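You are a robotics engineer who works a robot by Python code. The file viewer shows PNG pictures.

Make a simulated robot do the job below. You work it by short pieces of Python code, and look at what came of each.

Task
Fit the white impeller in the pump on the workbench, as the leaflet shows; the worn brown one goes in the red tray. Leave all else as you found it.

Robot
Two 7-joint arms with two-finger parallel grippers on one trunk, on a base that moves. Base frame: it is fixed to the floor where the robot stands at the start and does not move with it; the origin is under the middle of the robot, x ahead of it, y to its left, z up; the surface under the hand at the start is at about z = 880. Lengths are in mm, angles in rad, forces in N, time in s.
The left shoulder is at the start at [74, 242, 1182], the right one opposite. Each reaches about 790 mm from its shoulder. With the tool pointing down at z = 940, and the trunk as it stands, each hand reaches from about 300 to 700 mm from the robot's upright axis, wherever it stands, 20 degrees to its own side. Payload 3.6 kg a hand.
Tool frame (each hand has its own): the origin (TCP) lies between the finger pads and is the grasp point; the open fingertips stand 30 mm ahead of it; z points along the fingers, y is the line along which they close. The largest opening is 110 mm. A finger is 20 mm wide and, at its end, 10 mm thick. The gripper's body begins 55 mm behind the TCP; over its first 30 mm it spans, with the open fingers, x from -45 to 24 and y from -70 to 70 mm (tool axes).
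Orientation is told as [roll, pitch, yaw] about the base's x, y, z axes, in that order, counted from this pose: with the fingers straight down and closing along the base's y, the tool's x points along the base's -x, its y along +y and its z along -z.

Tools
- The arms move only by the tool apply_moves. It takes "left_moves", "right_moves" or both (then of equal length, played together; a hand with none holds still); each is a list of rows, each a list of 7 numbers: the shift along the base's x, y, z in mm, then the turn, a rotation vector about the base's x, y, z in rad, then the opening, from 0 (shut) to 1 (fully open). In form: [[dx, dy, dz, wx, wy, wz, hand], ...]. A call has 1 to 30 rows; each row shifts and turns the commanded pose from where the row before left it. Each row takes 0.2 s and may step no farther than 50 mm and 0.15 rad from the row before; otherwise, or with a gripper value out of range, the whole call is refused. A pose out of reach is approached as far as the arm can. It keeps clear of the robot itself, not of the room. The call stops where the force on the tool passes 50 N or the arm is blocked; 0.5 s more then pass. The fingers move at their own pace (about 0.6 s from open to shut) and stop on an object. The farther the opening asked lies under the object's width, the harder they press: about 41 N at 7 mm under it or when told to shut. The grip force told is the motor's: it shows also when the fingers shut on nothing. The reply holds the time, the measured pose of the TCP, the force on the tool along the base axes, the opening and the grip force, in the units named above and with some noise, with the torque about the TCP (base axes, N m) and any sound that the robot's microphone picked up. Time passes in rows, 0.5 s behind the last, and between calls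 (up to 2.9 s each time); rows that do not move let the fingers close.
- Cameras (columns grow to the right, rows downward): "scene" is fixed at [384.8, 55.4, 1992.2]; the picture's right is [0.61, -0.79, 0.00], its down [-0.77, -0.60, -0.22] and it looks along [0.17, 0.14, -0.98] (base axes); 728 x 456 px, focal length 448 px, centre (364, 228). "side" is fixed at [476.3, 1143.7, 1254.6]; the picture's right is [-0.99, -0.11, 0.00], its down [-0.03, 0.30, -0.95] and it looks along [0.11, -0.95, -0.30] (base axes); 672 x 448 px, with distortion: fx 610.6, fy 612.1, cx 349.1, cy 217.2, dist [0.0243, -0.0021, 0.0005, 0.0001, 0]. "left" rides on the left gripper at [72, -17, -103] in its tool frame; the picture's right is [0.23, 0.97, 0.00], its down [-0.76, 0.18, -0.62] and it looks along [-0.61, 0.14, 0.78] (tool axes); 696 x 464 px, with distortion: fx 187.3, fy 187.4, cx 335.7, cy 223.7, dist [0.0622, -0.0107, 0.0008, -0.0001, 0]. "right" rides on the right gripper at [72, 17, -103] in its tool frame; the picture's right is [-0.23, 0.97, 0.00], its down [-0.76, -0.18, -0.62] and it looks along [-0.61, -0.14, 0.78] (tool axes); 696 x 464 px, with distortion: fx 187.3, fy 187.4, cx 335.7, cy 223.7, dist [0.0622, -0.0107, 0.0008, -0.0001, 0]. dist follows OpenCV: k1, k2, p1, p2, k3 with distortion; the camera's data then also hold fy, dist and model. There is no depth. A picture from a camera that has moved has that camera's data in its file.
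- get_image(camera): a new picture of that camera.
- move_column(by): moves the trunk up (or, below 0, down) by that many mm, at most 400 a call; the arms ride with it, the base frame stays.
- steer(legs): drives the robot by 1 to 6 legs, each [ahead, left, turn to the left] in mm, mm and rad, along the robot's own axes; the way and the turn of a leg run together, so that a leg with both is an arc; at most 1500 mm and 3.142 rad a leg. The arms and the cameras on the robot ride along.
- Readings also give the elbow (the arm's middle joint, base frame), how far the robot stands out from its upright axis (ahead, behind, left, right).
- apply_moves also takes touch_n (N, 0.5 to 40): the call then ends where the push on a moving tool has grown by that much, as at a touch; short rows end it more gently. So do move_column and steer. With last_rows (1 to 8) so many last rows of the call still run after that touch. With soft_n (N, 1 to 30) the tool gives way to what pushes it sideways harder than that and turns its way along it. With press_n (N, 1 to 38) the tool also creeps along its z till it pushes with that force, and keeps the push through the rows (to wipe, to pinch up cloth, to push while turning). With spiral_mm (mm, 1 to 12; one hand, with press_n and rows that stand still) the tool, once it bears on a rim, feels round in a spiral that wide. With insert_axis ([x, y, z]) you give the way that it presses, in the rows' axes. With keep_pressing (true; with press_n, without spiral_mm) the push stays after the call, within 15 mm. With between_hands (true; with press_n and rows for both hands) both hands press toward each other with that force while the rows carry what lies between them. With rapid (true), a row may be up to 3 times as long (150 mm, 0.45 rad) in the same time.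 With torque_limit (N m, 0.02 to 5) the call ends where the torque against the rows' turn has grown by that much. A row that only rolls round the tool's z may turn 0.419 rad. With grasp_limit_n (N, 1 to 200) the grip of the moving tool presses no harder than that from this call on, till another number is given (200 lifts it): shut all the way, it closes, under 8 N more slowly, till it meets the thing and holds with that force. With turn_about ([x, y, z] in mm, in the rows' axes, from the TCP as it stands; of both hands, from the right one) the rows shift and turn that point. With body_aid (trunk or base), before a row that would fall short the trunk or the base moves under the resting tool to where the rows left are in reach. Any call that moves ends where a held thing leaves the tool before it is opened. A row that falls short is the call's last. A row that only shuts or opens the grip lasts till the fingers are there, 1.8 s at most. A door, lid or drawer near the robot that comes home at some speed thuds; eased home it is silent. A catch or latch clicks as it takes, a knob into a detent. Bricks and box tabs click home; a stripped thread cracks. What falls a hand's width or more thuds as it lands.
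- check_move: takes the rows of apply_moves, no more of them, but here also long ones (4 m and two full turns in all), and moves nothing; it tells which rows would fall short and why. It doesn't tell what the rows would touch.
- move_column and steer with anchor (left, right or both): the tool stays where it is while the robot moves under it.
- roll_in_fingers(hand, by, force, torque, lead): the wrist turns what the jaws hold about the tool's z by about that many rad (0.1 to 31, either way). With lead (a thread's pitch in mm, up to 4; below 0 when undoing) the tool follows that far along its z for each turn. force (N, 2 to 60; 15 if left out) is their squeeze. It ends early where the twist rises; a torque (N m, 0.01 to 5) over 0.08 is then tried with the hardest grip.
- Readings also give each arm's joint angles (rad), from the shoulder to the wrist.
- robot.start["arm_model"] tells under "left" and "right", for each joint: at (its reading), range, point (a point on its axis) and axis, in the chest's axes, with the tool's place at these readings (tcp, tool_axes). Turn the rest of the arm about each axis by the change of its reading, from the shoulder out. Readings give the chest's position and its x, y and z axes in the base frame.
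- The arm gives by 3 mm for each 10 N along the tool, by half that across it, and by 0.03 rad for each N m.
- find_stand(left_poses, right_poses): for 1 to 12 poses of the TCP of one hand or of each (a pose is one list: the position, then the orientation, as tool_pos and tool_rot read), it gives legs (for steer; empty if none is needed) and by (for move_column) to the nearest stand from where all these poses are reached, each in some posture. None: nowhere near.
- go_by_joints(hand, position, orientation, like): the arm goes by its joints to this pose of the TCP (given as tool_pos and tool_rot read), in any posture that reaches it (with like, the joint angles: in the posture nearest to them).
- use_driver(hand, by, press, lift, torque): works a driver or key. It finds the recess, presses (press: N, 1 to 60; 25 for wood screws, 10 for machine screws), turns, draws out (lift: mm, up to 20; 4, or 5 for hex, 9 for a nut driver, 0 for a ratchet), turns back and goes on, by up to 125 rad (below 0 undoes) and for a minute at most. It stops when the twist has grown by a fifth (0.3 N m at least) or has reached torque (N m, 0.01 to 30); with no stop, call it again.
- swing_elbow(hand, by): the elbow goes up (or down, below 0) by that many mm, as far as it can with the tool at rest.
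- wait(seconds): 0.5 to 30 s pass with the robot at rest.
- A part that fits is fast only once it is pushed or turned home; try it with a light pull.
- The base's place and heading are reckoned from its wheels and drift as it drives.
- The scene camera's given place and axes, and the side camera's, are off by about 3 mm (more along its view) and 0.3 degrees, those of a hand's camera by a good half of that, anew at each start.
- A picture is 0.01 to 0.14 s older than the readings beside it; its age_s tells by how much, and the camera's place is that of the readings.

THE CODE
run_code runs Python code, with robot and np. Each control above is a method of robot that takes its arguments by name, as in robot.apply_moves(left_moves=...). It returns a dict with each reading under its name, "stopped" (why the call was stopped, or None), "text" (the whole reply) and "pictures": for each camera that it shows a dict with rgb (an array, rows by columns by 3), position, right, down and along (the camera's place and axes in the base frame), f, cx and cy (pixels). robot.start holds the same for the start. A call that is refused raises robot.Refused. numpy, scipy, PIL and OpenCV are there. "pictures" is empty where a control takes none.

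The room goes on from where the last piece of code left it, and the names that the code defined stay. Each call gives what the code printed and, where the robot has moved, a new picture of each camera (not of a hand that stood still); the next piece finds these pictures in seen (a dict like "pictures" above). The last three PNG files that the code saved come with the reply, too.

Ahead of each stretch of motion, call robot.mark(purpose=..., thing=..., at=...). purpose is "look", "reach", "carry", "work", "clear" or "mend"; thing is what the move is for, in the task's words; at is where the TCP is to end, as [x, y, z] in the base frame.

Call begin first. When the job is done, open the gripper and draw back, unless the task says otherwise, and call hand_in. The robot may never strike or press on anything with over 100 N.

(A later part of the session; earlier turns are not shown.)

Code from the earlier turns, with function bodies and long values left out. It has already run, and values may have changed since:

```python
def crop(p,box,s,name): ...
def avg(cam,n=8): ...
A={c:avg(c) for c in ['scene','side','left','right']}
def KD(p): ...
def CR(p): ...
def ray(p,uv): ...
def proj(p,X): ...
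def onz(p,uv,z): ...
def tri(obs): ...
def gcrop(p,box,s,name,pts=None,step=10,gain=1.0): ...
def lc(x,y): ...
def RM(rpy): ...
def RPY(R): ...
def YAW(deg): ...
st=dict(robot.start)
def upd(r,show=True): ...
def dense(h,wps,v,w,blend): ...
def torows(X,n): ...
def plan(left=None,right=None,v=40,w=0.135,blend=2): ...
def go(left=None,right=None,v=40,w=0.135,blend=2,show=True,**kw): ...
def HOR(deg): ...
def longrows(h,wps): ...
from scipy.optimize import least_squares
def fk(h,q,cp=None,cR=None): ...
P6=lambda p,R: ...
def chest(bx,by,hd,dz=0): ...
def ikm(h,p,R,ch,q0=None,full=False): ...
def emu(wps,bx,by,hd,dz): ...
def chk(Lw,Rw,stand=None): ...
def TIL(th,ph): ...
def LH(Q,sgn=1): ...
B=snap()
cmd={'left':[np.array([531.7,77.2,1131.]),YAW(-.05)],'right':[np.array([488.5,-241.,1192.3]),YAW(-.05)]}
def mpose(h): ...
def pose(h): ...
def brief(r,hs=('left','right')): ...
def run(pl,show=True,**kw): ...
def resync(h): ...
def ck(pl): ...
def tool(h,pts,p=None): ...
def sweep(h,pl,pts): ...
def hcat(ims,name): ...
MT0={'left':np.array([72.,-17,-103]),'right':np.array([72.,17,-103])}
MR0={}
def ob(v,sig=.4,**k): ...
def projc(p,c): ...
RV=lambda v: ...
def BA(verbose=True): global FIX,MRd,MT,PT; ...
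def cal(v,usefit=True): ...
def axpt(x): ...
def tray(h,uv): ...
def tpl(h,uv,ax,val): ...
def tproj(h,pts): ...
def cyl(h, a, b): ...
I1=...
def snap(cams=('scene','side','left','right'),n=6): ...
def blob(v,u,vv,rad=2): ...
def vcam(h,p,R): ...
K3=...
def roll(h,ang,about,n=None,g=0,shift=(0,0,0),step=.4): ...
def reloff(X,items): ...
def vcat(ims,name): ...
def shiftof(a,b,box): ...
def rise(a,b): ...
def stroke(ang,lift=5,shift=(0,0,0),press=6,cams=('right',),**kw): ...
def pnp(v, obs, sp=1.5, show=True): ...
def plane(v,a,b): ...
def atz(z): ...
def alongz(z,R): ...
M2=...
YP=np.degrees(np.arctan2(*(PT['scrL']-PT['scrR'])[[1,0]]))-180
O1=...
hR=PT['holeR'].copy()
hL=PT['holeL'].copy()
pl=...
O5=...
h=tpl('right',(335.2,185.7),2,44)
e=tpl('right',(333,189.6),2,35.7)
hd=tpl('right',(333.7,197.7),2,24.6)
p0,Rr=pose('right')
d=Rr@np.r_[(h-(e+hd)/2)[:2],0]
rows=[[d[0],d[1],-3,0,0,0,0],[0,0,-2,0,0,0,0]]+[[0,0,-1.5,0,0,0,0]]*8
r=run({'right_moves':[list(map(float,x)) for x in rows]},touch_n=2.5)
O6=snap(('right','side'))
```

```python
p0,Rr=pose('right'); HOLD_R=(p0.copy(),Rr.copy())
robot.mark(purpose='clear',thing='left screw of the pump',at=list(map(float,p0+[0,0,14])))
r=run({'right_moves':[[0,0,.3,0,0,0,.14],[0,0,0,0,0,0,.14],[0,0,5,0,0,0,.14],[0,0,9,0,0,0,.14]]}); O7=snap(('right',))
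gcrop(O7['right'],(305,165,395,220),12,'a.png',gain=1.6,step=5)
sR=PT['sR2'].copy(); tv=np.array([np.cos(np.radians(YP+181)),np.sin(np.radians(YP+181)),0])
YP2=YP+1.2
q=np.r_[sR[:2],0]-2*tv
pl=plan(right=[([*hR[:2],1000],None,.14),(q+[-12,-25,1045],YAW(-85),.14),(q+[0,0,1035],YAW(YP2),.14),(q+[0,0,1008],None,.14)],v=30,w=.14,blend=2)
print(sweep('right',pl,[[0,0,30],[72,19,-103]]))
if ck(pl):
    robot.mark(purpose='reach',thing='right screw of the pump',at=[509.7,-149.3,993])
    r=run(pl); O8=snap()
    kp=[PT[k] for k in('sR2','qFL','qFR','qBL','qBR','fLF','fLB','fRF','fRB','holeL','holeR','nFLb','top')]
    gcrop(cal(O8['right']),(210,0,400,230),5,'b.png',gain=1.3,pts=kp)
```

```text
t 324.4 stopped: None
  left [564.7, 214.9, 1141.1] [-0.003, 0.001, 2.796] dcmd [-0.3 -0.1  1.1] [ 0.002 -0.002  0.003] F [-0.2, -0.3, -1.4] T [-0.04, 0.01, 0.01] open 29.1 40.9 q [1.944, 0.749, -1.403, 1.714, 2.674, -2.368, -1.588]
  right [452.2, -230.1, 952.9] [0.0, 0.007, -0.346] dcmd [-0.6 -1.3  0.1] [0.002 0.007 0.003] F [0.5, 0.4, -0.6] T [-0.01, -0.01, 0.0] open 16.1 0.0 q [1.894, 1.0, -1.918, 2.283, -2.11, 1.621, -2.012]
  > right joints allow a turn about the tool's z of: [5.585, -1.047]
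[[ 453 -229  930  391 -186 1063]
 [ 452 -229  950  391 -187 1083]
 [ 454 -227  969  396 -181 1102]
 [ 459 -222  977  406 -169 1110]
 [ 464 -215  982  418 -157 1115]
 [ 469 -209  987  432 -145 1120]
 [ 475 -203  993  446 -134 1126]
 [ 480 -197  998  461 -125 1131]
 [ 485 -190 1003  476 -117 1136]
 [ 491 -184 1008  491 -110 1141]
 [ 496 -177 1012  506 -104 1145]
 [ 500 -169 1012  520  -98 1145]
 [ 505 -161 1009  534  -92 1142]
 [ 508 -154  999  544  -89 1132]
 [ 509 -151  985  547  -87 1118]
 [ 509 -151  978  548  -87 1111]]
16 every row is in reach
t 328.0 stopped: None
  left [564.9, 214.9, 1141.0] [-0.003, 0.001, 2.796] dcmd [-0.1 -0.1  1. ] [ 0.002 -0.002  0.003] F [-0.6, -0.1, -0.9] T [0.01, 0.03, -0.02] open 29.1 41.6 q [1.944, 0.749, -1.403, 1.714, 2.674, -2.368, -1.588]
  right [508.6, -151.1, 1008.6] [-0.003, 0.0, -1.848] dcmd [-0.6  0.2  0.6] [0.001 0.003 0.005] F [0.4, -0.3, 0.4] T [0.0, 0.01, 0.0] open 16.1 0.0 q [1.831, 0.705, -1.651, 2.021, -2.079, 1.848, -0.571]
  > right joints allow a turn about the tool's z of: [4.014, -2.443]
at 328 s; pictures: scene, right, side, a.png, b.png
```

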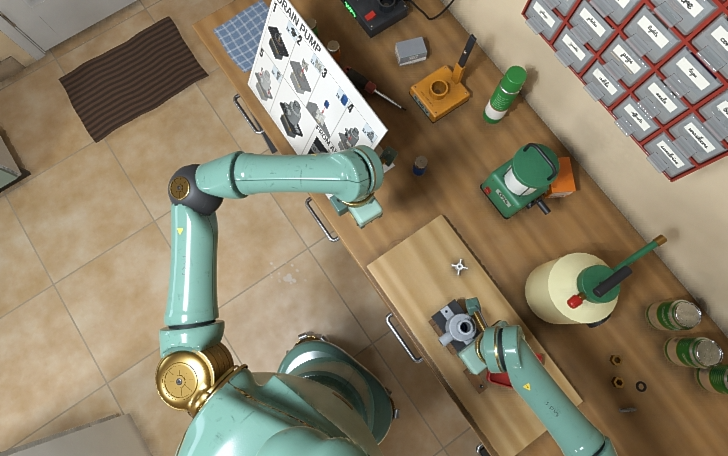

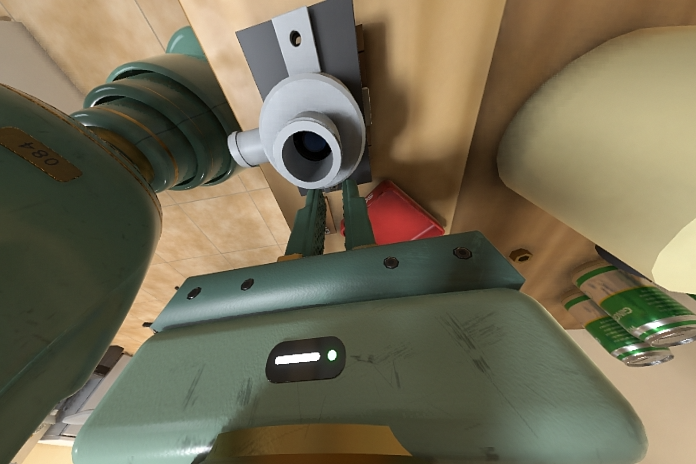

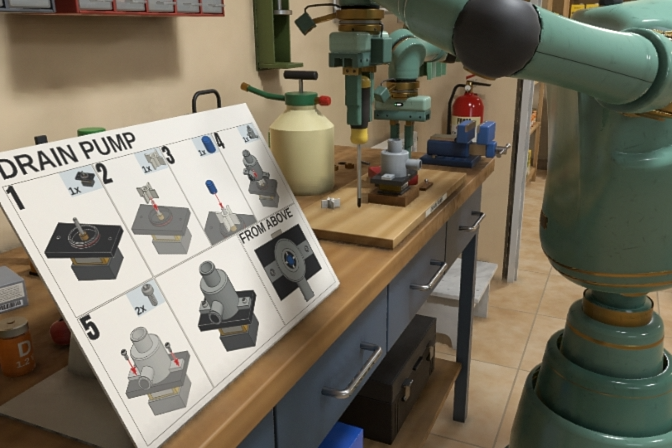

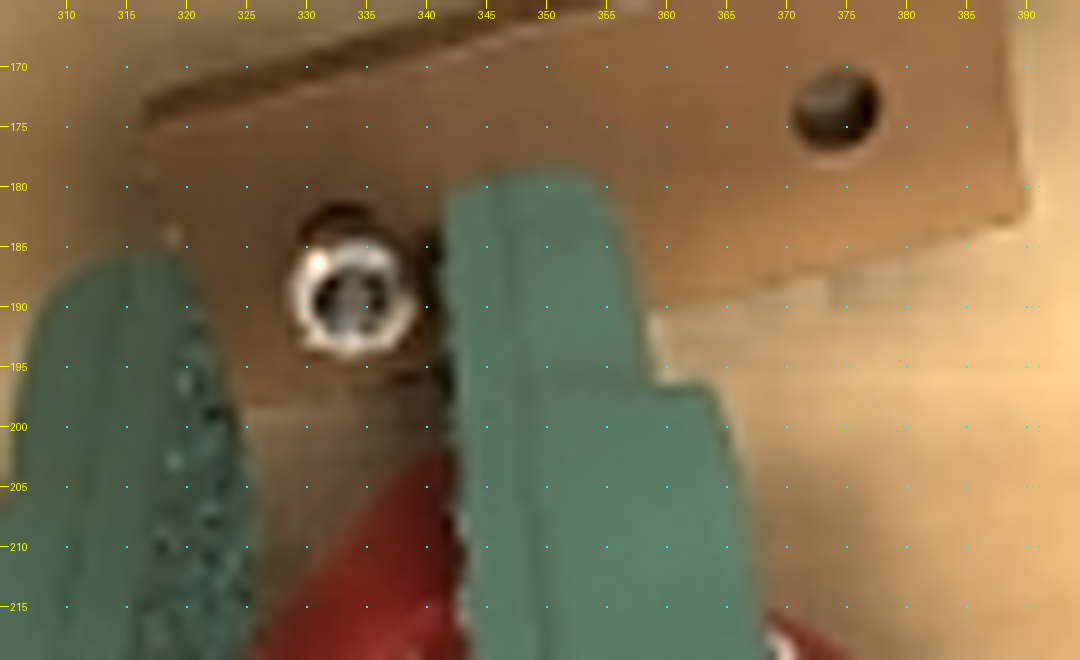

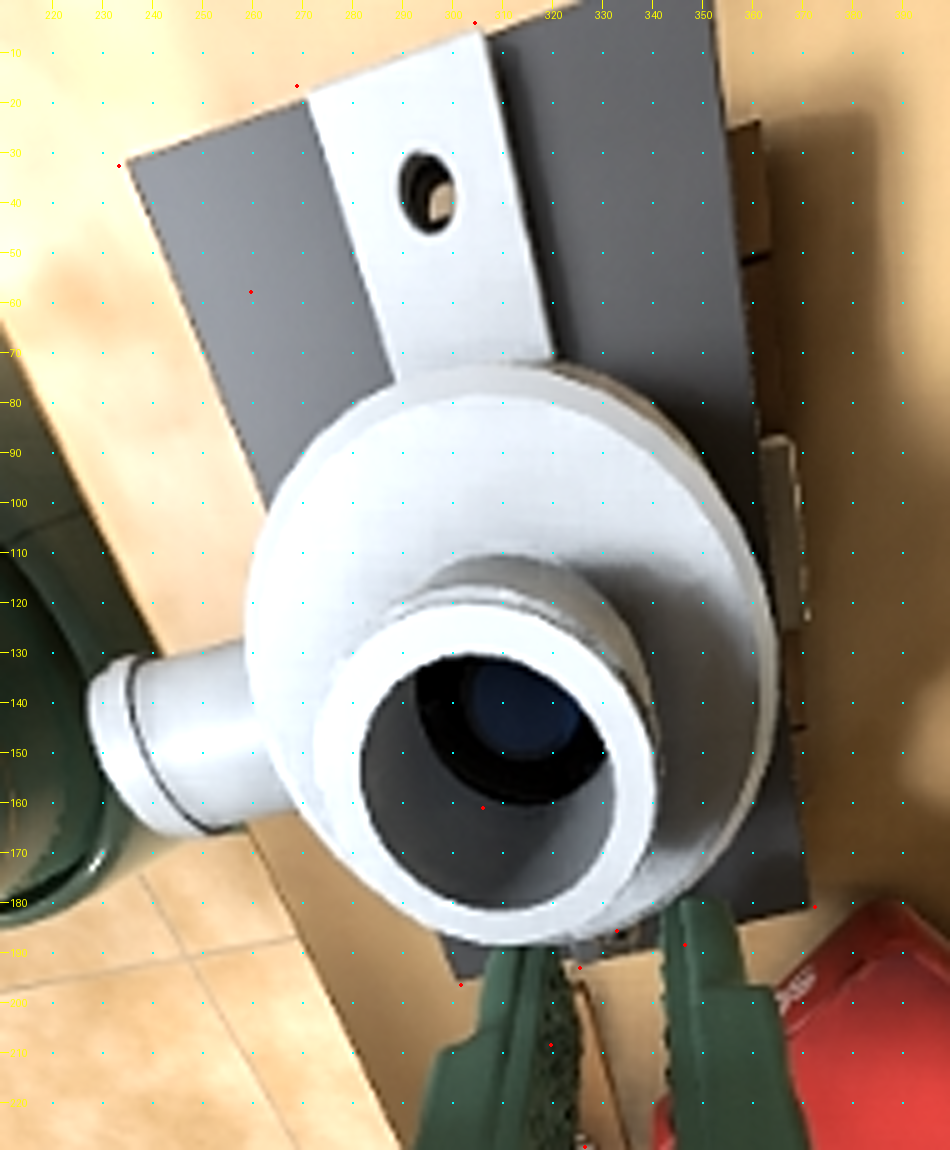

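```python
ob(O8['right'],qFL=(234.3,31.6),qFR=(301,195.7),qBR=(371,181),fLF=(270.8,18.6),fLB=(306.3,5.7))
ob(O5['right'],holeL=(376.6,174.7),holeR=(335.2,185.7))
BA(False); print(MT); print({k:PT[k].round(1).tolist() for k in PT if k[0] in 'qfsh'})
PM={'FL':[-33.7,55,0],'FR':[-33.7,-55,0],'BL':[33.7,55,0],'BR':[33.7,-55,0],'eLF':[-10,55,5],'eLB':[10,55,5],'eRF':[-10,-55,5],'eRB':[10,-55,5],'hL':[0,44,5],'hR':[0,-44,5],'tL':[0,44,0],'tR':[0,-44,0]}
PZ=955.5
def pumpfit(v,obs,sz=.7,show=True):
    # pump pose (centre, yaw) relative to the hand's commanded position, orientation of the hand from the picture's data
    c=v['cam']; R=CR(v).T@MR0[c].T; p=v['tcp'][c][0]; zt=(p[2]+(v['position']-R@MT0[c])[2])/2
    X=np.array([PM[k] for k in obs],float); uv=np.array(list(obs.values()),float)
    def res(x):
        W=x[:3]+X@RV([0,0,x[3]]).T; return np.r_[((projc(v,(W-p-R@MT[c])@(R@MRd[c]))-uv)/.4).ravel(),((x[2]-p[2])-(PZ-zt))/sz,(x[3]+.284)/.02]
    s=least_squares(res,[521.5,-107,PZ,-.284]); x=s.x
    if show: print('pump',x[:3].round(2),np.degrees(x[3]).round(2),'res',(s.fun[:-2]*.4).round(1))
    return (lambda q:x[:3]+np.array(q,float)@RV([0,0,x[3]]).T),R
W,Rr=pumpfit(O8['right'],dict(FL=(234.3,31.6),FR=(301,195.7),BR=(371,181),eLF=(270.8,18.6),eLB=(306.3,5.7),hL=(294.7,38.2)))
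print(W([0,-44,11]),pose('right')[0])
W1,_=pumpfit(O1['right'],dict(FL=(294.4,179),BL=(367.8,162),eLF=(318.4,175.6),eLB=(341,170.5)))
W1,_=pumpfit(M2['right'],dict(FR=(284.3,42.7),eRF=(302.3,84),eRB=(311.4,105),eLF=(457.6,25.3),eLB=(446,57.3),BL=(435,80.8),BR=(317.3,119)))
```

```text
{'left': array([  70.2123328 ,  -15.85024472, -103.41264863]), 'right': array([  73.21771356,   19.35096021, -102.64336516])}
{'fLB': [546.2, -57.3, 959.3], 'fLF': [526.9, -51.9, 959.6], 'fRB': [516.5, -160.5, 961.0], 'fRF': [497.8, -155.4, 960.6], 'holeL': [462.4, -195.6, 907.4], 'holeR': [451.9, -229.7, 907.3], 'qBL': [568.4, -63.8, 955.0], 'qBR': [538.8, -168.6, 954.5], 'qFL': [504.3, -44.7, 954.1], 'qFR': [474.2, -150.3, 954.6], 'sL2': [534.2, -64.8, 966.5], 'sR2': [509.2, -149.1, 968.0], 'scrL': [534.0, -65.3, 964.3], 'scrR': [507.9, -149.2, 964.8]}
pump [ 520.9  -106.95  952.43] -16.06 res [ 0.3  0.4 -0.1  0.1 -0.1  0.3 -0.3 -1.4 -0.6 -1.1  0.8  2.3]
[ 508.73020434 -149.23045015  963.42875346] [ 509.17382479 -151.25992482 1008.        ]
pump [ 520.51 -106.26  954.89] -17.2 res [-0.2  0.  -0.  -0.2  0.3  0.1 -0.   0.1]
pump [ 525.97 -106.82  952.69] -15.78 res [ 1.1  0.8 -1.4 -0.4 -1.4 -0.6  0.2 -0.   0.5  0.2  0.3  0.2  0.4 -0. ]
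at 328 s; pictures: none, as the robot has not moved
```

```python
def zest(h='right'):
    p=robot.get_image(camera=h)['pictures'][h]; R=CR(p).T@MR0[h].T
    return (st[h+'_tool_pos'][2]+(p['position']-R@MT0[h])[2])/2
def down(d,fast,slow,g,touch=2.5,step=1.2,h='right',**kw):
    n=max(1,int(np.ceil(fast/5))); k=min(2,n)
    rows=[[d[0]/k if i<k else 0,d[1]/k if i<k else 0,-fast/n,0,0,0,g] for i in range(n)]+[[0,0,-step,0,0,0,g]]*int(np.ceil(slow/step))
    r=run({h+'_moves':[list(map(float,x)) for x in rows]},touch_n=touch,show=False,**kw)
    if r['stopped']: cmd[h][0][2]=zest(h)-.3*max(0,r[h+'_ft_force'][2])
    brief(r,[h]); print('  z',round(cmd[h][0][2],1)); return r
d=W([0,-44.3,11])-pose('right')[0]
r=down(d,12,9,.125)
P1=snap(('right',),3)
if r['stopped'] and cmd['right'][0][2]<994:
    r=run({'right_moves':[[0,0,1.5,0,0,0,.125],[0]*7,[0]*7]},show=False); brief(r,['right'])
    robot.mark(purpose='work',thing='right screw of the pump',at=[509,-149,1005])
    r=run({'right_moves':[[0,0,1,0,0,0,0]]*3+[[0,0,3,0,0,0,0]]*3},touch_n=5,show=False); brief(r,['right'])
P2=snap(('right','side'))
hcat([gcrop(v['right'],(230,0,400,240),5,None,gain=1.2) for v in(P1,P2)],'a.png')
```

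```text
t 330.4 stopped: stopped in row 10 (right hand): the force on the tool changed by as much as was asked; the commanded pose now lies on the row's line, as far along as the tool got
  right [509.1, -149.7, 991.4] [-0.003, 0.0, -1.848] dcmd [ 0.5 -0.2  0.2] [0.001 0.003 0.005] F [0.0, -0.4, 2.3] T [-0.01, 0.01, 0.01] open 12.8 0.1 q [1.798, 0.7, -1.665, 2.023, -2.105, 1.819, -0.548]
  > right joints allow a turn about the tool's z of: [4.014, -2.618]
  > stopped in row 10 (right hand): the force on the tool changed by as much as was asked; the commanded pose now lies on the row's line, as far along as the tool got
  z 991.2
t 331.3 stopped: None
  right [508.7, -149.6, 991.9] [-0.005, 0.001, -1.856] dcmd [ 0.1 -0.1 -0.8] [ 0.002  0.005 -0.003] F [0.0, -0.3, 0.0] T [-0.03, -0.03, 0.02] open 7.8 27.3 q [1.798, 0.7, -1.663, 2.023, -2.105, 1.822, -0.541]
  > left_mean force: [0.28, 0.1, -0.44]
  > right_mean force: [-1.16, -0.4, -0.05]
  > right joints allow a turn about the tool's z of: [4.014, -2.618]
t 332.5 stopped: stopped in row 3 (right hand): the force on the tool changed by as much as was asked; the commanded pose now lies on the row's line, as far along as the tool got
  right [508.0, -149.9, 993.1] [-0.005, 0.001, -1.856] dcmd [ -0.6  -0.4 -11.6] [ 0.002  0.005 -0.003] F [-0.5, -0.1, 0.0] T [-0.01, 0.02, 0.01] open 7.8 27.2 q [1.799, 0.702, -1.662, 2.025, -2.103, 1.824, -0.541]
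  > right joints allow a turn about the tool's z of: [4.014, -2.618]
  > stopped in row 3 (right hand): the force on the tool changed by as much as was asked; the commanded pose now lies on the row's line, as far along as the tool got
at 332 s; pictures: scene, right, side, a.png
```

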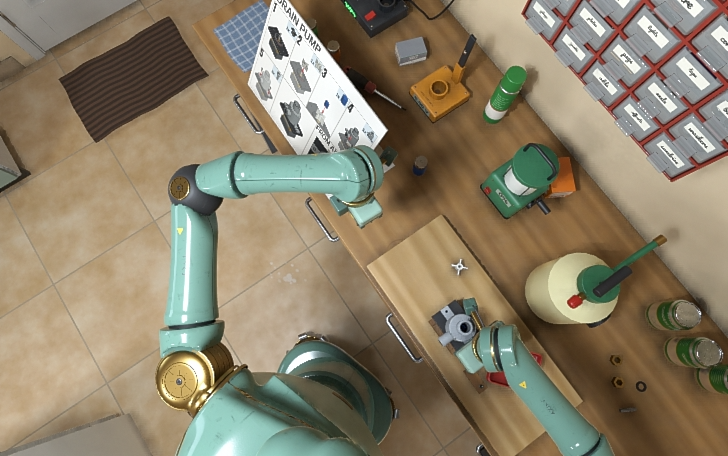

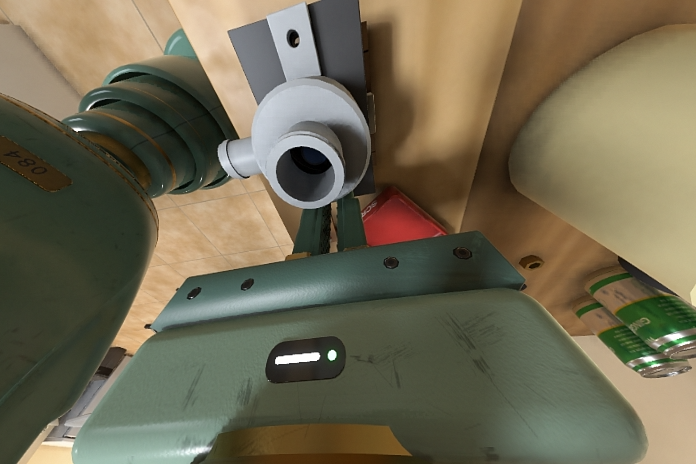

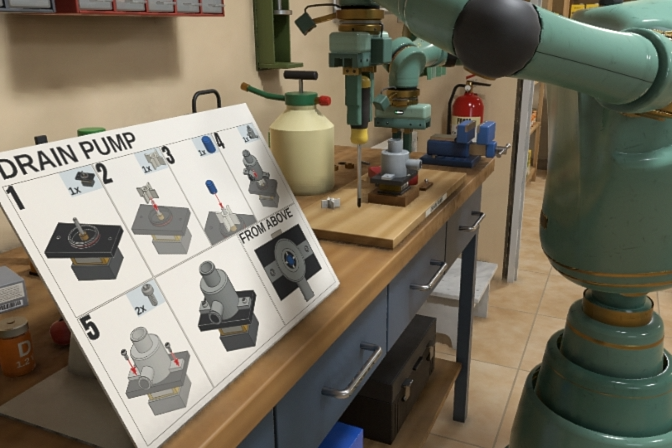

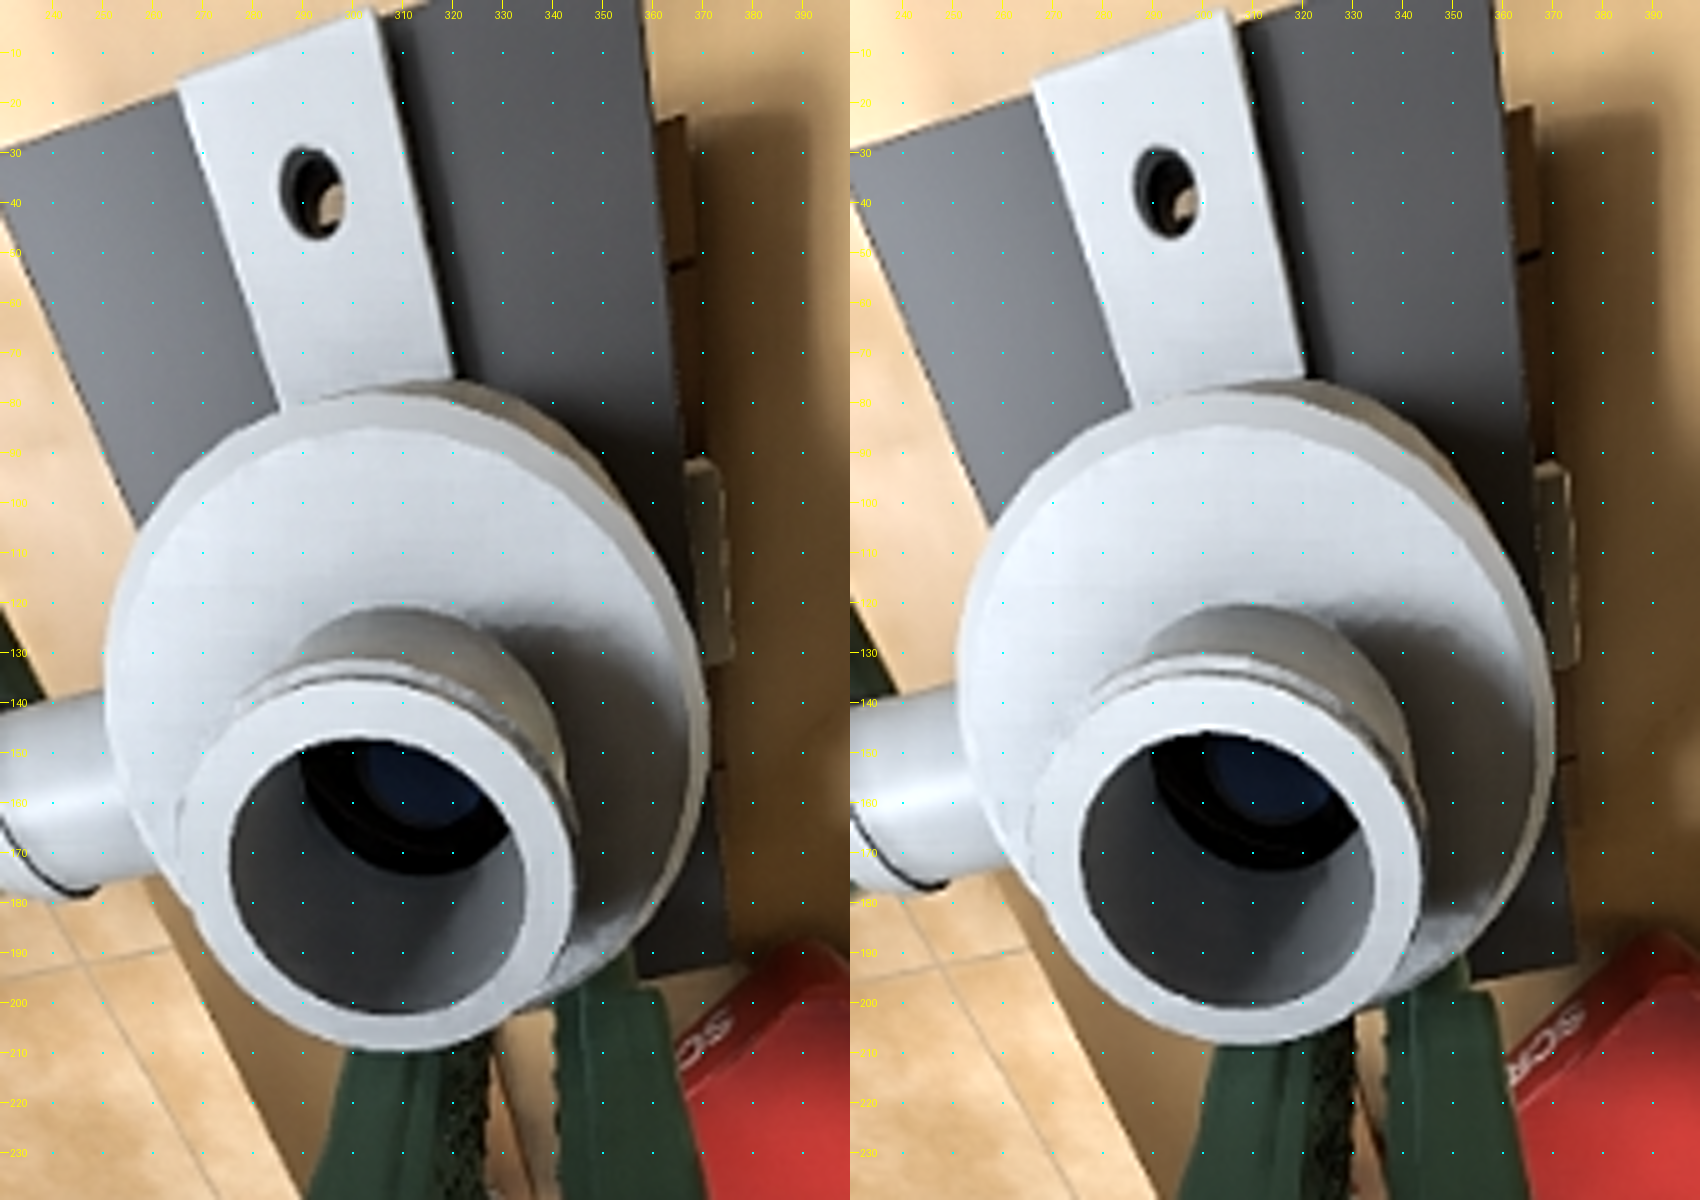

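```python
cmd['right'][0][2]=993.2
def yawrows(ang,g,dz=0,n=3): return [[0,0,dz/n,0,0,ang/n,g]]*n
r=run({'right_moves':[[0,0,.8,0,0,0,0]]+yawrows(.38,0,0,4)+[[0]*7]*2},torque_limit=.2,show=False); brief(r,['right'])
```

```text
t 334.0 stopped: None
  right [508.3, -149.7, 993.5] [-0.006, 0.004, -1.473] dcmd [-0.3 -0.2 -0.5] [0.003 0.006 0.   ] F [-1.2, -1.7, -0.1] T [-0.01, 0.01, -0.01] open 7.8 27.4 q [1.836, 0.698, -1.707, 2.023, -2.063, 1.778, -0.908]
  > left_mean force: [-0.02, -0.24, -0.58]
  > right_mean force: [-0.91, -1.85, -0.03]
  > right joints allow a turn about the tool's z of: [4.363, -2.094]
at 334 s; pictures: scene, right, side
```

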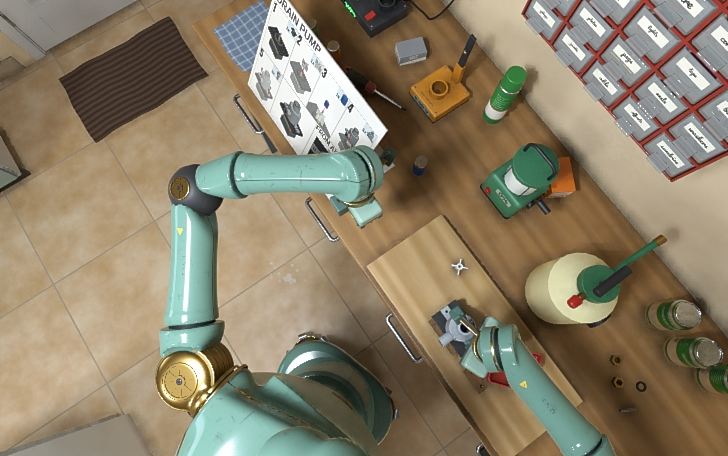

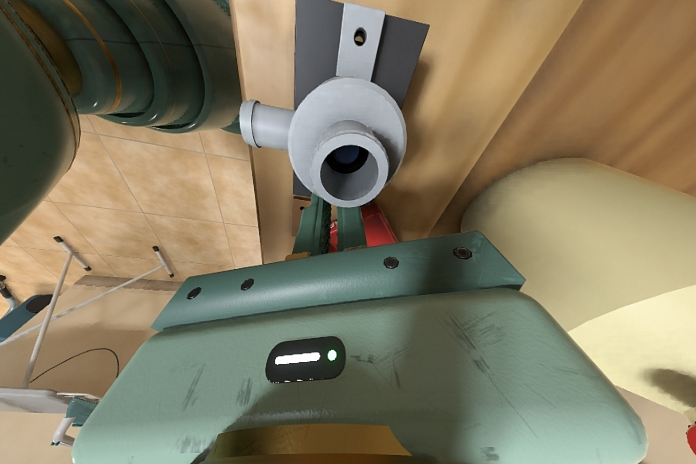

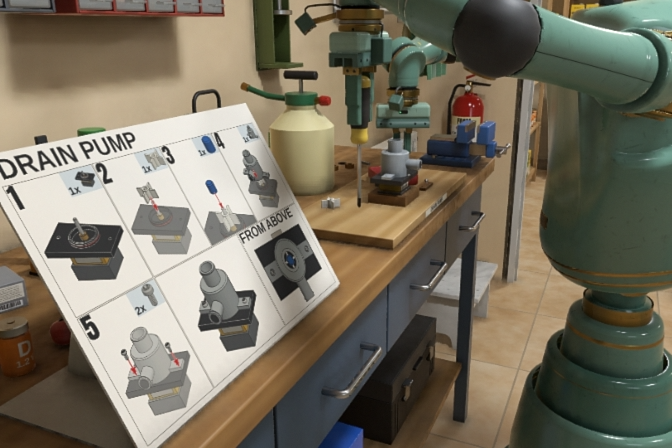

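```python
def up(rows_dz,g=0,touch=5,h='right',d=(0,0)):
    rows=[[0,0,float(z),0,0,0,g] for z in rows_dz]; rows[0][0],rows[0][1]=map(float,d)
    r=run({h+'_moves':rows},touch_n=touch,show=False)
    if r['stopped']: cmd[h][0][2]=zest(h)-.3*min(0,r[h+'_ft_force'][2])
    brief(r,[h]); print('  z',round(cmd[h][0][2],1)); return r
r=up([1,1,1,3,3,3],touch=6,d=(-.2,-.4))
```

```text
t 335.7 stopped: None
  right [508.5, -150.4, 1006.0] [-0.004, 0.006, -1.474] dcmd [ 0.1 -0.5  0. ] [ 0.006  0.005 -0.001] F [0.2, 0.0, -1.0] T [0.02, -0.02, 0.01] open 7.8 27.2 q [1.862, 0.7, -1.695, 2.023, -2.046, 1.799, -0.918]
  > right joints allow a turn about the tool's z of: [4.363, -2.094]
  z 1006.0
at 336 s; pictures: scene, right, side
```

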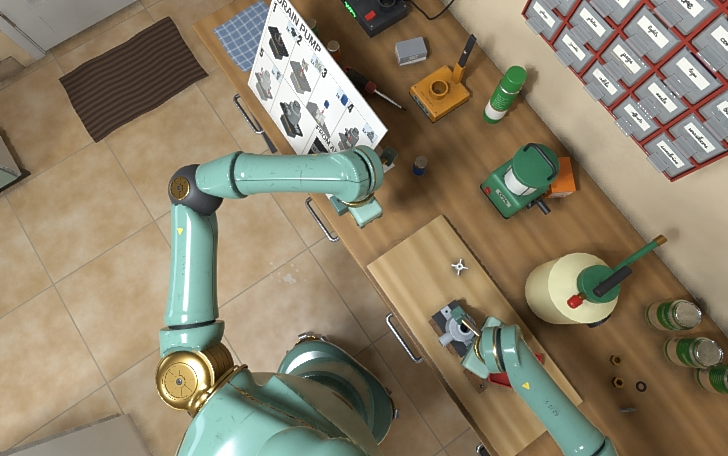

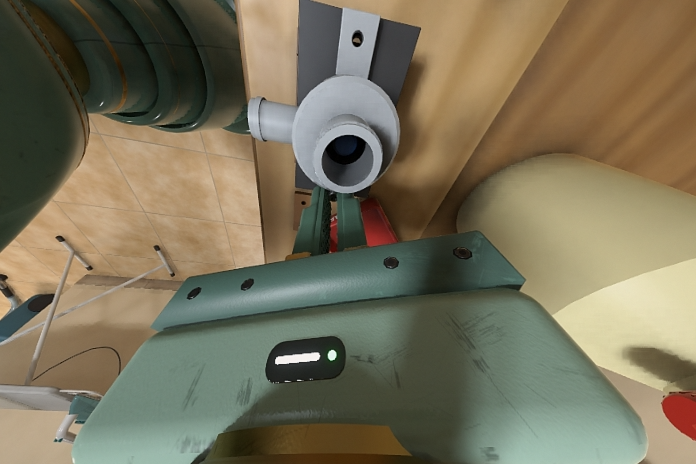

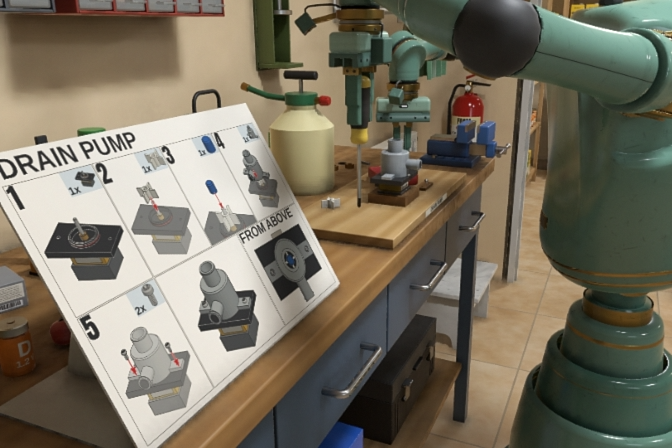

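```python
hL=PT['holeL'].copy(); p0=pose('right')[0]
pl=plan(right=[(p0+[-12,-22,5],None,0),([*hL[:2],995],YAW(-76),0),([*hL[:2],951],None,0)],v=22,w=.14,blend=2)
print(sweep('right',pl,[[0,0,37],[73,19,-103]]))
if ck(pl):
    robot.mark(purpose='carry',thing='right screw of the pump',at=[462.4,-195.6,939])
    r=run(pl,show=False); brief(r,['right']); P3=snap(('right','side'))
    gcrop(cal(P3['right']),(295,155,375,225),14,'a.png',gain=1.8,step=5,pts=[hR,hL])
```

```text
[[ 506 -154  970  518  -79 1110]
 [ 499 -165  971  511  -90 1111]
 [ 487 -178  969  496 -103 1109]
 [ 473 -188  962  478 -113 1102]
 [ 465 -194  950  466 -119 1090]
 [ 462 -196  932  463 -120 1072]
 [ 462 -196  919  463 -120 1059]
 [ 462 -196  914  463 -120 1054]]
8 every row is in reach
t 337.6 stopped: None
  right [462.8, -196.6, 952.1] [-0.006, 0.003, -1.324] dcmd [ 0.4 -1.   1.1] [0.001 0.007 0.002] F [-0.1, 0.1, 0.1] T [-0.04, 0.01, 0.03] open 7.8 27.3 q [1.778, 0.888, -1.787, 2.232, -2.159, 1.695, -0.991]
  > right joints allow a turn about the tool's z of: [4.538, -2.094]
at 338 s; pictures: scene, right, side, a.png
```

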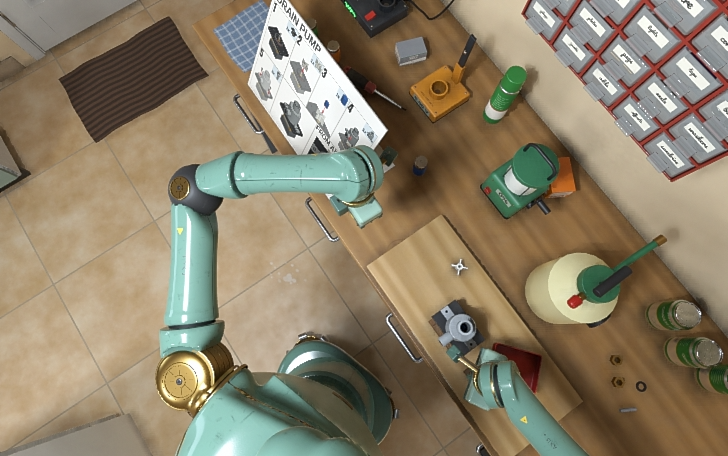

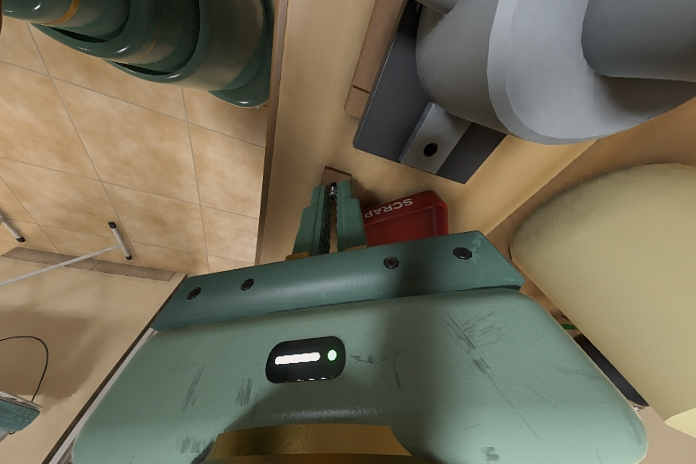

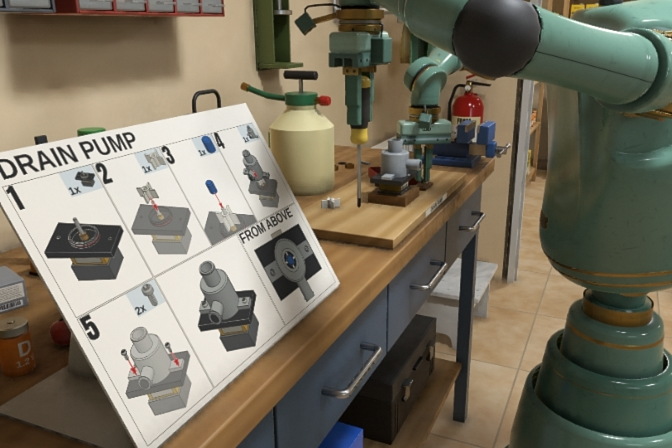

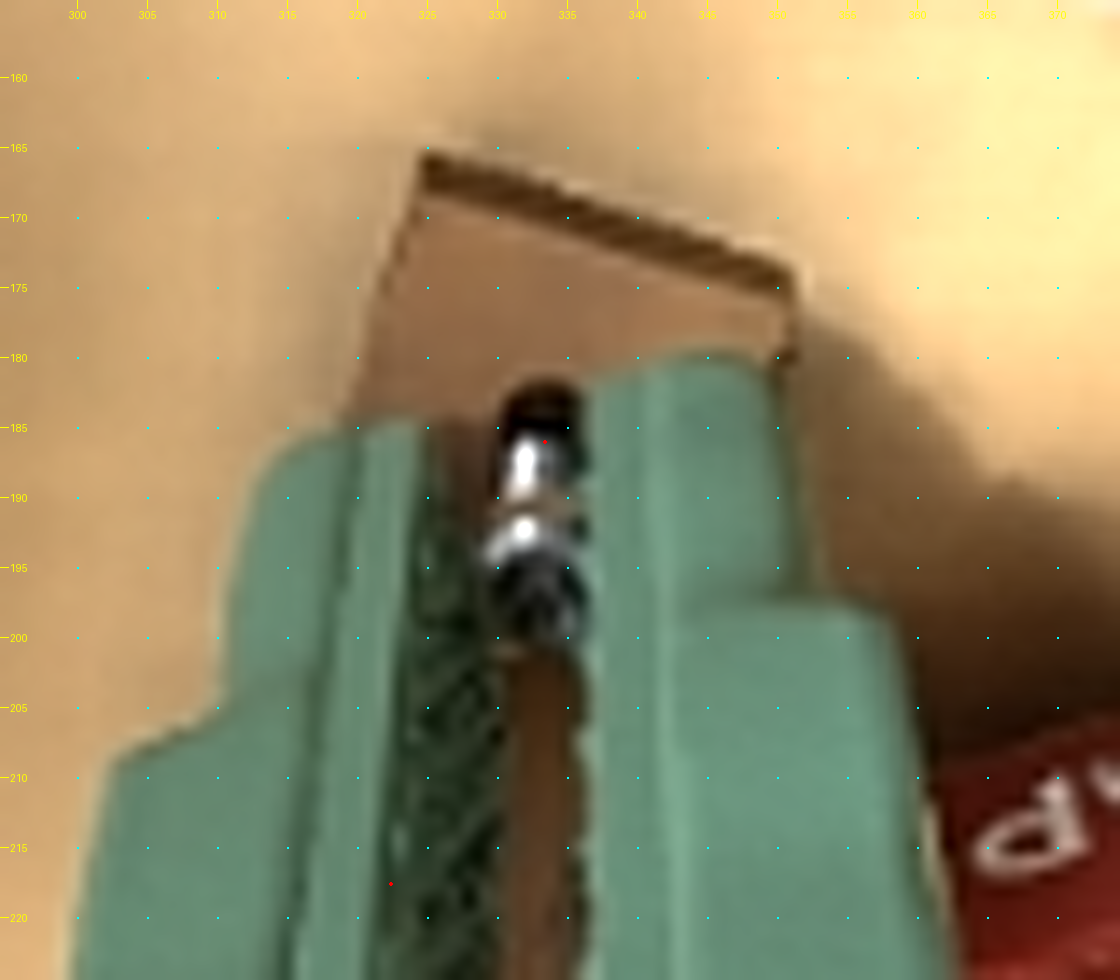

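```python
h=tpl('right',(333.6,184.8),2,43.7); e=tpl('right',(332.6,188),2,36); hd=tpl('right',(333,196.5),2,25); print(h,e,hd)
d=pose('right')[1]@np.r_[(h-(e+hd)/2)[:2],0]; print(d)
r=down(d,5,11,0,step=1.5)
if r['stopped'] and cmd['right'][0][2]<940.5:
    p0,Rr=pose('right'); HOLD_L=(p0.copy(),Rr.copy())
    robot.mark(purpose='clear',thing='right screw of the pump',at=list(map(float,p0+[0,0,14])))
    r=run({'right_moves':[[0,0,.3,0,0,0,.14],[0,0,0,0,0,0,.14],[0,0,5,0,0,0,.14],[0,0,9,0,0,0,.14]]},show=False); P4=snap(('right',))
    gcrop(P4['right'],(305,165,365,230),12,'a.png',gain=1.8,step=5)
    PC=np.array([521.2,-107.1,0]); YC=-16.2
    pl=plan(right=[([*hL[:2],1030],YAW(-68),.3),([485,-160,1085],YAW(-42),.6),(PC+[0,0,1080],YAW(YC),.68),(PC+[0,0,1040],None,.68)],v=35,w=.14,blend=2)
    print(sweep('right',pl,[[0,45,30],[0,-45,30]]))
    if ck(pl):
        robot.mark(purpose='reach',thing='cover of the pump',at=[521.2,-107.1,1005])
        r=run(pl,show=False,grasp_limit_n=200); brief(r,['right']); P5=snap()
        kp=[PT[k] for k in('qFL','qFR','qBL','qBR','fLF','fLB','fRF','fRB','holeL','holeR','nFLb','top')]
        gcrop(cal(P5['right']),(250,110,420,260),7,'b.png',gain=1.3,pts=kp)
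```

```text
[ 1.1  0.4 43.7] [ 2.3 -0.1 36. ] [ 0.7  0.  25. ]
[ 5.33401835e-01 -2.79253437e-01  3.47976330e-16]
t 339.6 stopped: stopped in row 7 (right hand): the force on the tool changed by as much as was asked; the commanded pose now lies on the row's line, as far along as the tool got
  right [463.9, -195.8, 939.1] [-0.005, 0.003, -1.324] dcmd [1.  0.1 0.1] [0.002 0.006 0.002] F [-1.7, 0.7, 2.1] T [-0.02, 0.04, -0.01] open 7.8 27.4 q [1.751, 0.885, -1.801, 2.222, -2.182, 1.672, -0.981]
  > right joints allow a turn about the tool's z of: [4.538, -2.094]
  > stopped in row 7 (right hand): the force on the tool changed by as much as was asked; the commanded pose now lies on the row's line, as far along as the tool got
  z 939.0
[[ 506 -184  932  419 -207  932]
 [ 506 -182  958  420 -209  958]
 [ 505 -177  989  422 -211  989]
 [ 507 -166 1013  428 -208 1013]
 [ 511 -150 1029  438 -203 1029]
 [ 514 -134 1045  449 -197 1045]
 [ 518 -117 1053  462 -187 1053]
 [ 524  -98 1053  478 -175 1053]
 [ 529  -79 1051  494 -162 1051]
 [ 533  -67 1039  506 -153 1039]
 [ 534  -64 1019  509 -150 1019]
 [ 534  -64 1010  509 -150 1010]]
12 every row is in reach
t 343.5 stopped: None
  right [519.2, -106.8, 1039.9] [0.0, 0.005, -0.279] dcmd [-2.   0.3 -0.1] [0.001 0.005 0.004] F [0.6, -0.2, -0.2] T [-0.01, 0.01, 0.0] open 74.2 0.1 q [1.993, 0.546, -1.745, 1.908, -1.902, 1.766, -2.08]
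  > right joints allow a turn about the tool's z of: [5.585, -0.873]
at 344 s; pictures: scene, right, side, a.png, b.png
```

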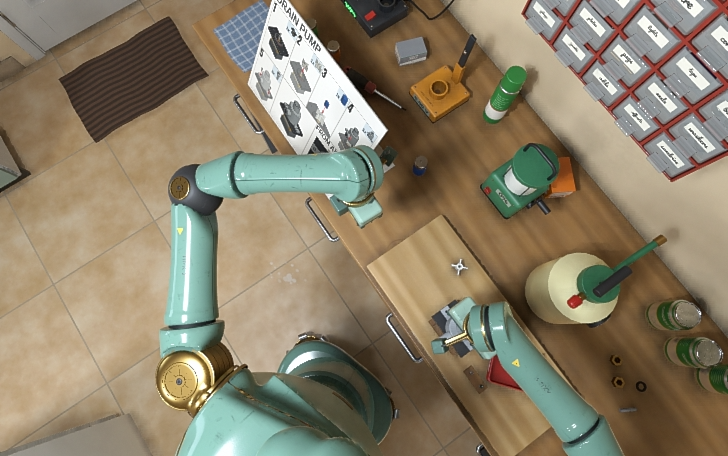

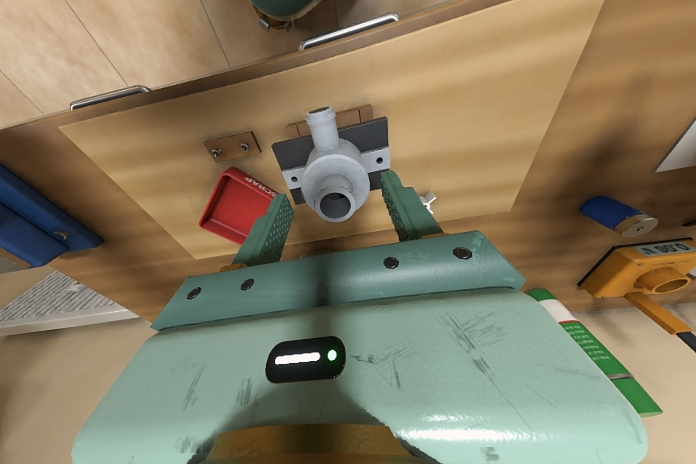

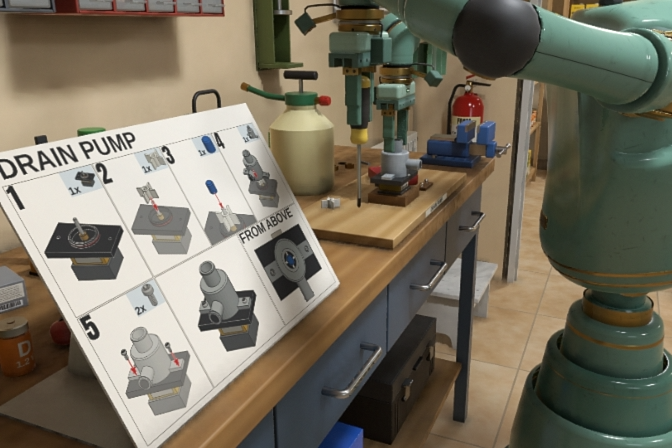

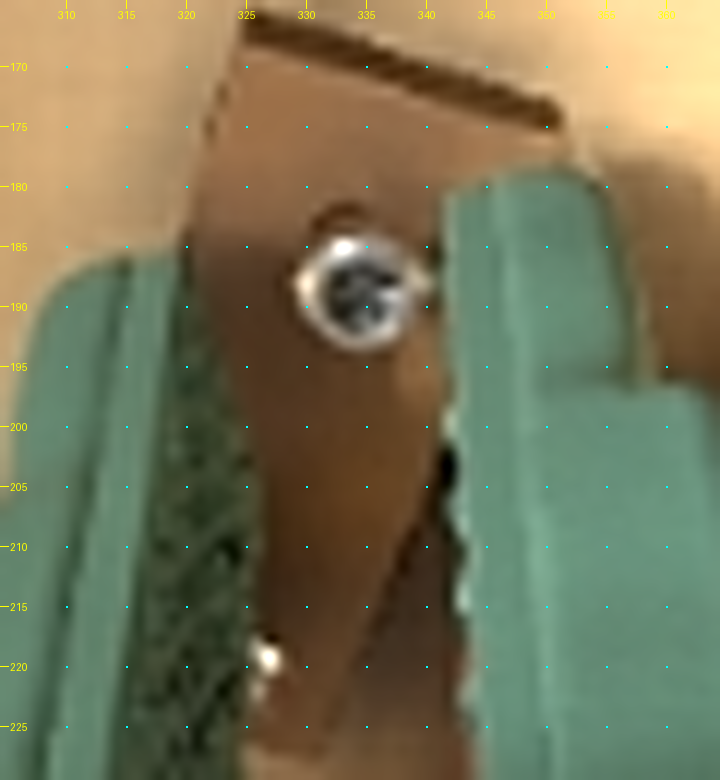

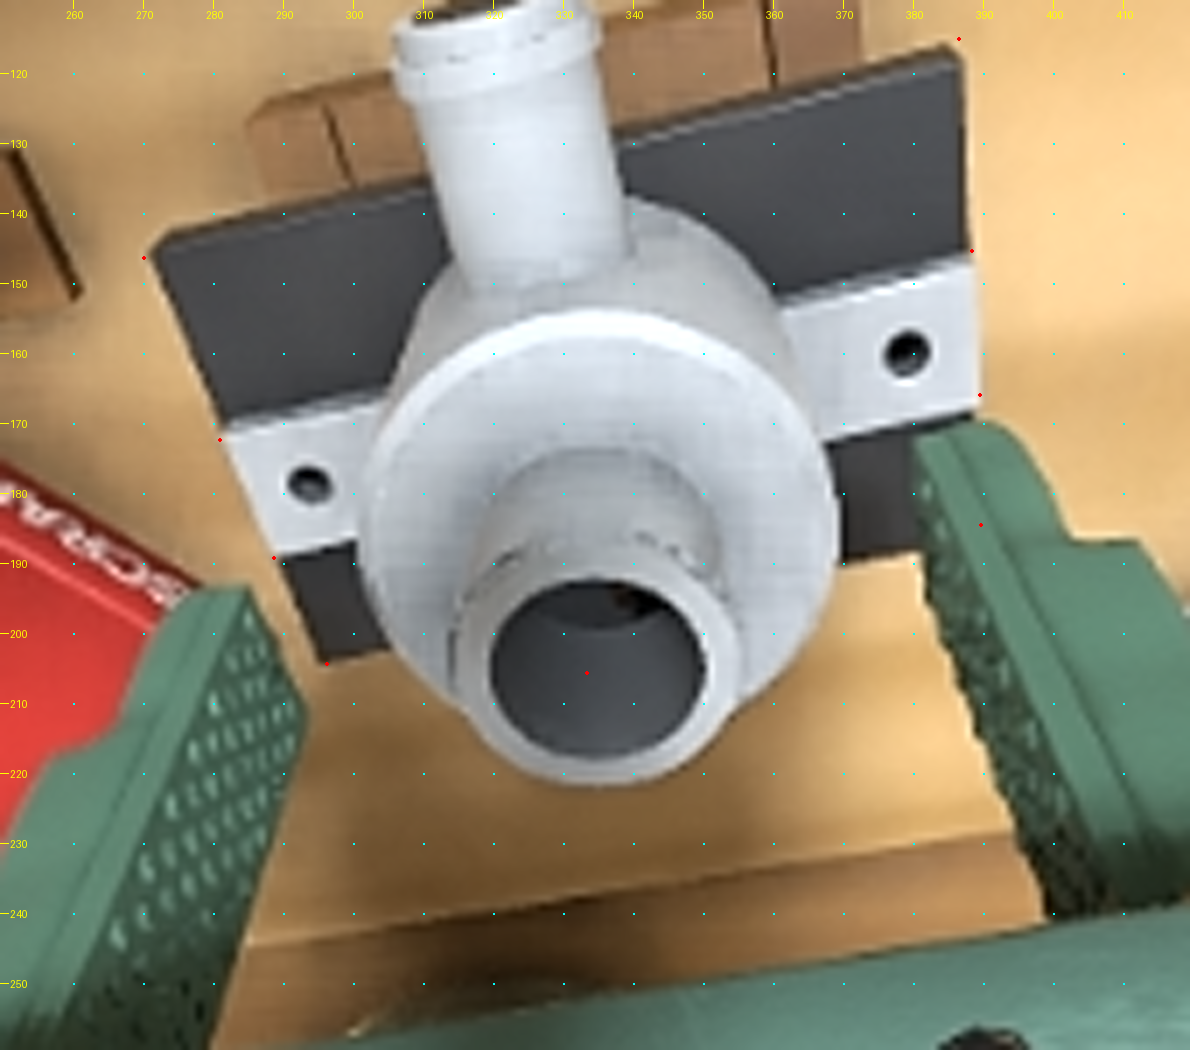

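```python
PZ=955
W,Rr=pumpfit(P5['right'],dict(FL=(386.8,117.5),FR=(271,146),BR=(295.3,204.5),eLF=(388.2,146.8),eLB=(389.5,167.6),eRF=(281.3,171.8),eRB=(289,189.4),hL=(379,160),hR=(293.7,178.7)))
c=W([0,0,0]); 
pl=plan(right=[([c[0],c[1],1025],None,.62),([c[0],c[1],1008],None,.6)],v=14,blend=2); pl['right_moves']+=[[0]*6+[.45]]+[[0]*6+[.3]]
r=run(pl,show=False); brief(r,['right']); Q1=snap(('right','side','left'),4); COV=pose('right')
robot.mark(purpose='work',thing='cover of the pump',at=[float(c[0]),float(c[1]),1020])
r=up([1,1,1,1.5,1.5,2,2,2],g=.3,touch=12); Q2_=snap(('right','side','left'),4)
hcat([gcrop(v['left'],(485,80,640,200),5,None,gain=1.6) for v in(Q1,Q2_)],'a.png')
```

```text
pump [ 522.79 -106.84  953.03] -16.52 res [ 0.2  0.   0.3  0.6  0.8  0.   1.   0.2  0.5 -0.3 -1.1  0.1 -1.3 -0.3
 -0.8  0.1  0.3 -0. ]
t 345.7 stopped: None
  right [523.0, -107.5, 1007.1] [-0.001, 0.005, -0.281] dcmd [ 0.2 -0.7 -0.9] [0.    0.005 0.002] F [-0.3, -0.6, 0.9] T [0.01, 0.01, 0.0] open 57.0 41.1 q [1.93, 0.543, -1.775, 1.909, -1.946, 1.709, -2.047]
  > left_mean force: [0.04, 0.2, -1.19]
  > right_mean force: [0.19, -0.3, -0.46]
  > right joints allow a turn about the tool's z of: [5.585, -0.873]
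t 347.6 stopped: None
  right [522.6, -107.5, 1020.1] [0.0, 0.005, -0.281] dcmd [-0.2 -0.7  0.1] [0.001 0.005 0.002] F [0.4, 0.2, -0.6] T [0.04, -0.02, -0.01] open 57.0 41.2 q [1.953, 0.545, -1.766, 1.906, -1.929, 1.728, -2.063]
  > right joints allow a turn about the tool's z of: [5.585, -0.873]
  z 1020.0
at 348 s; pictures: scene, right, side, a.png
```

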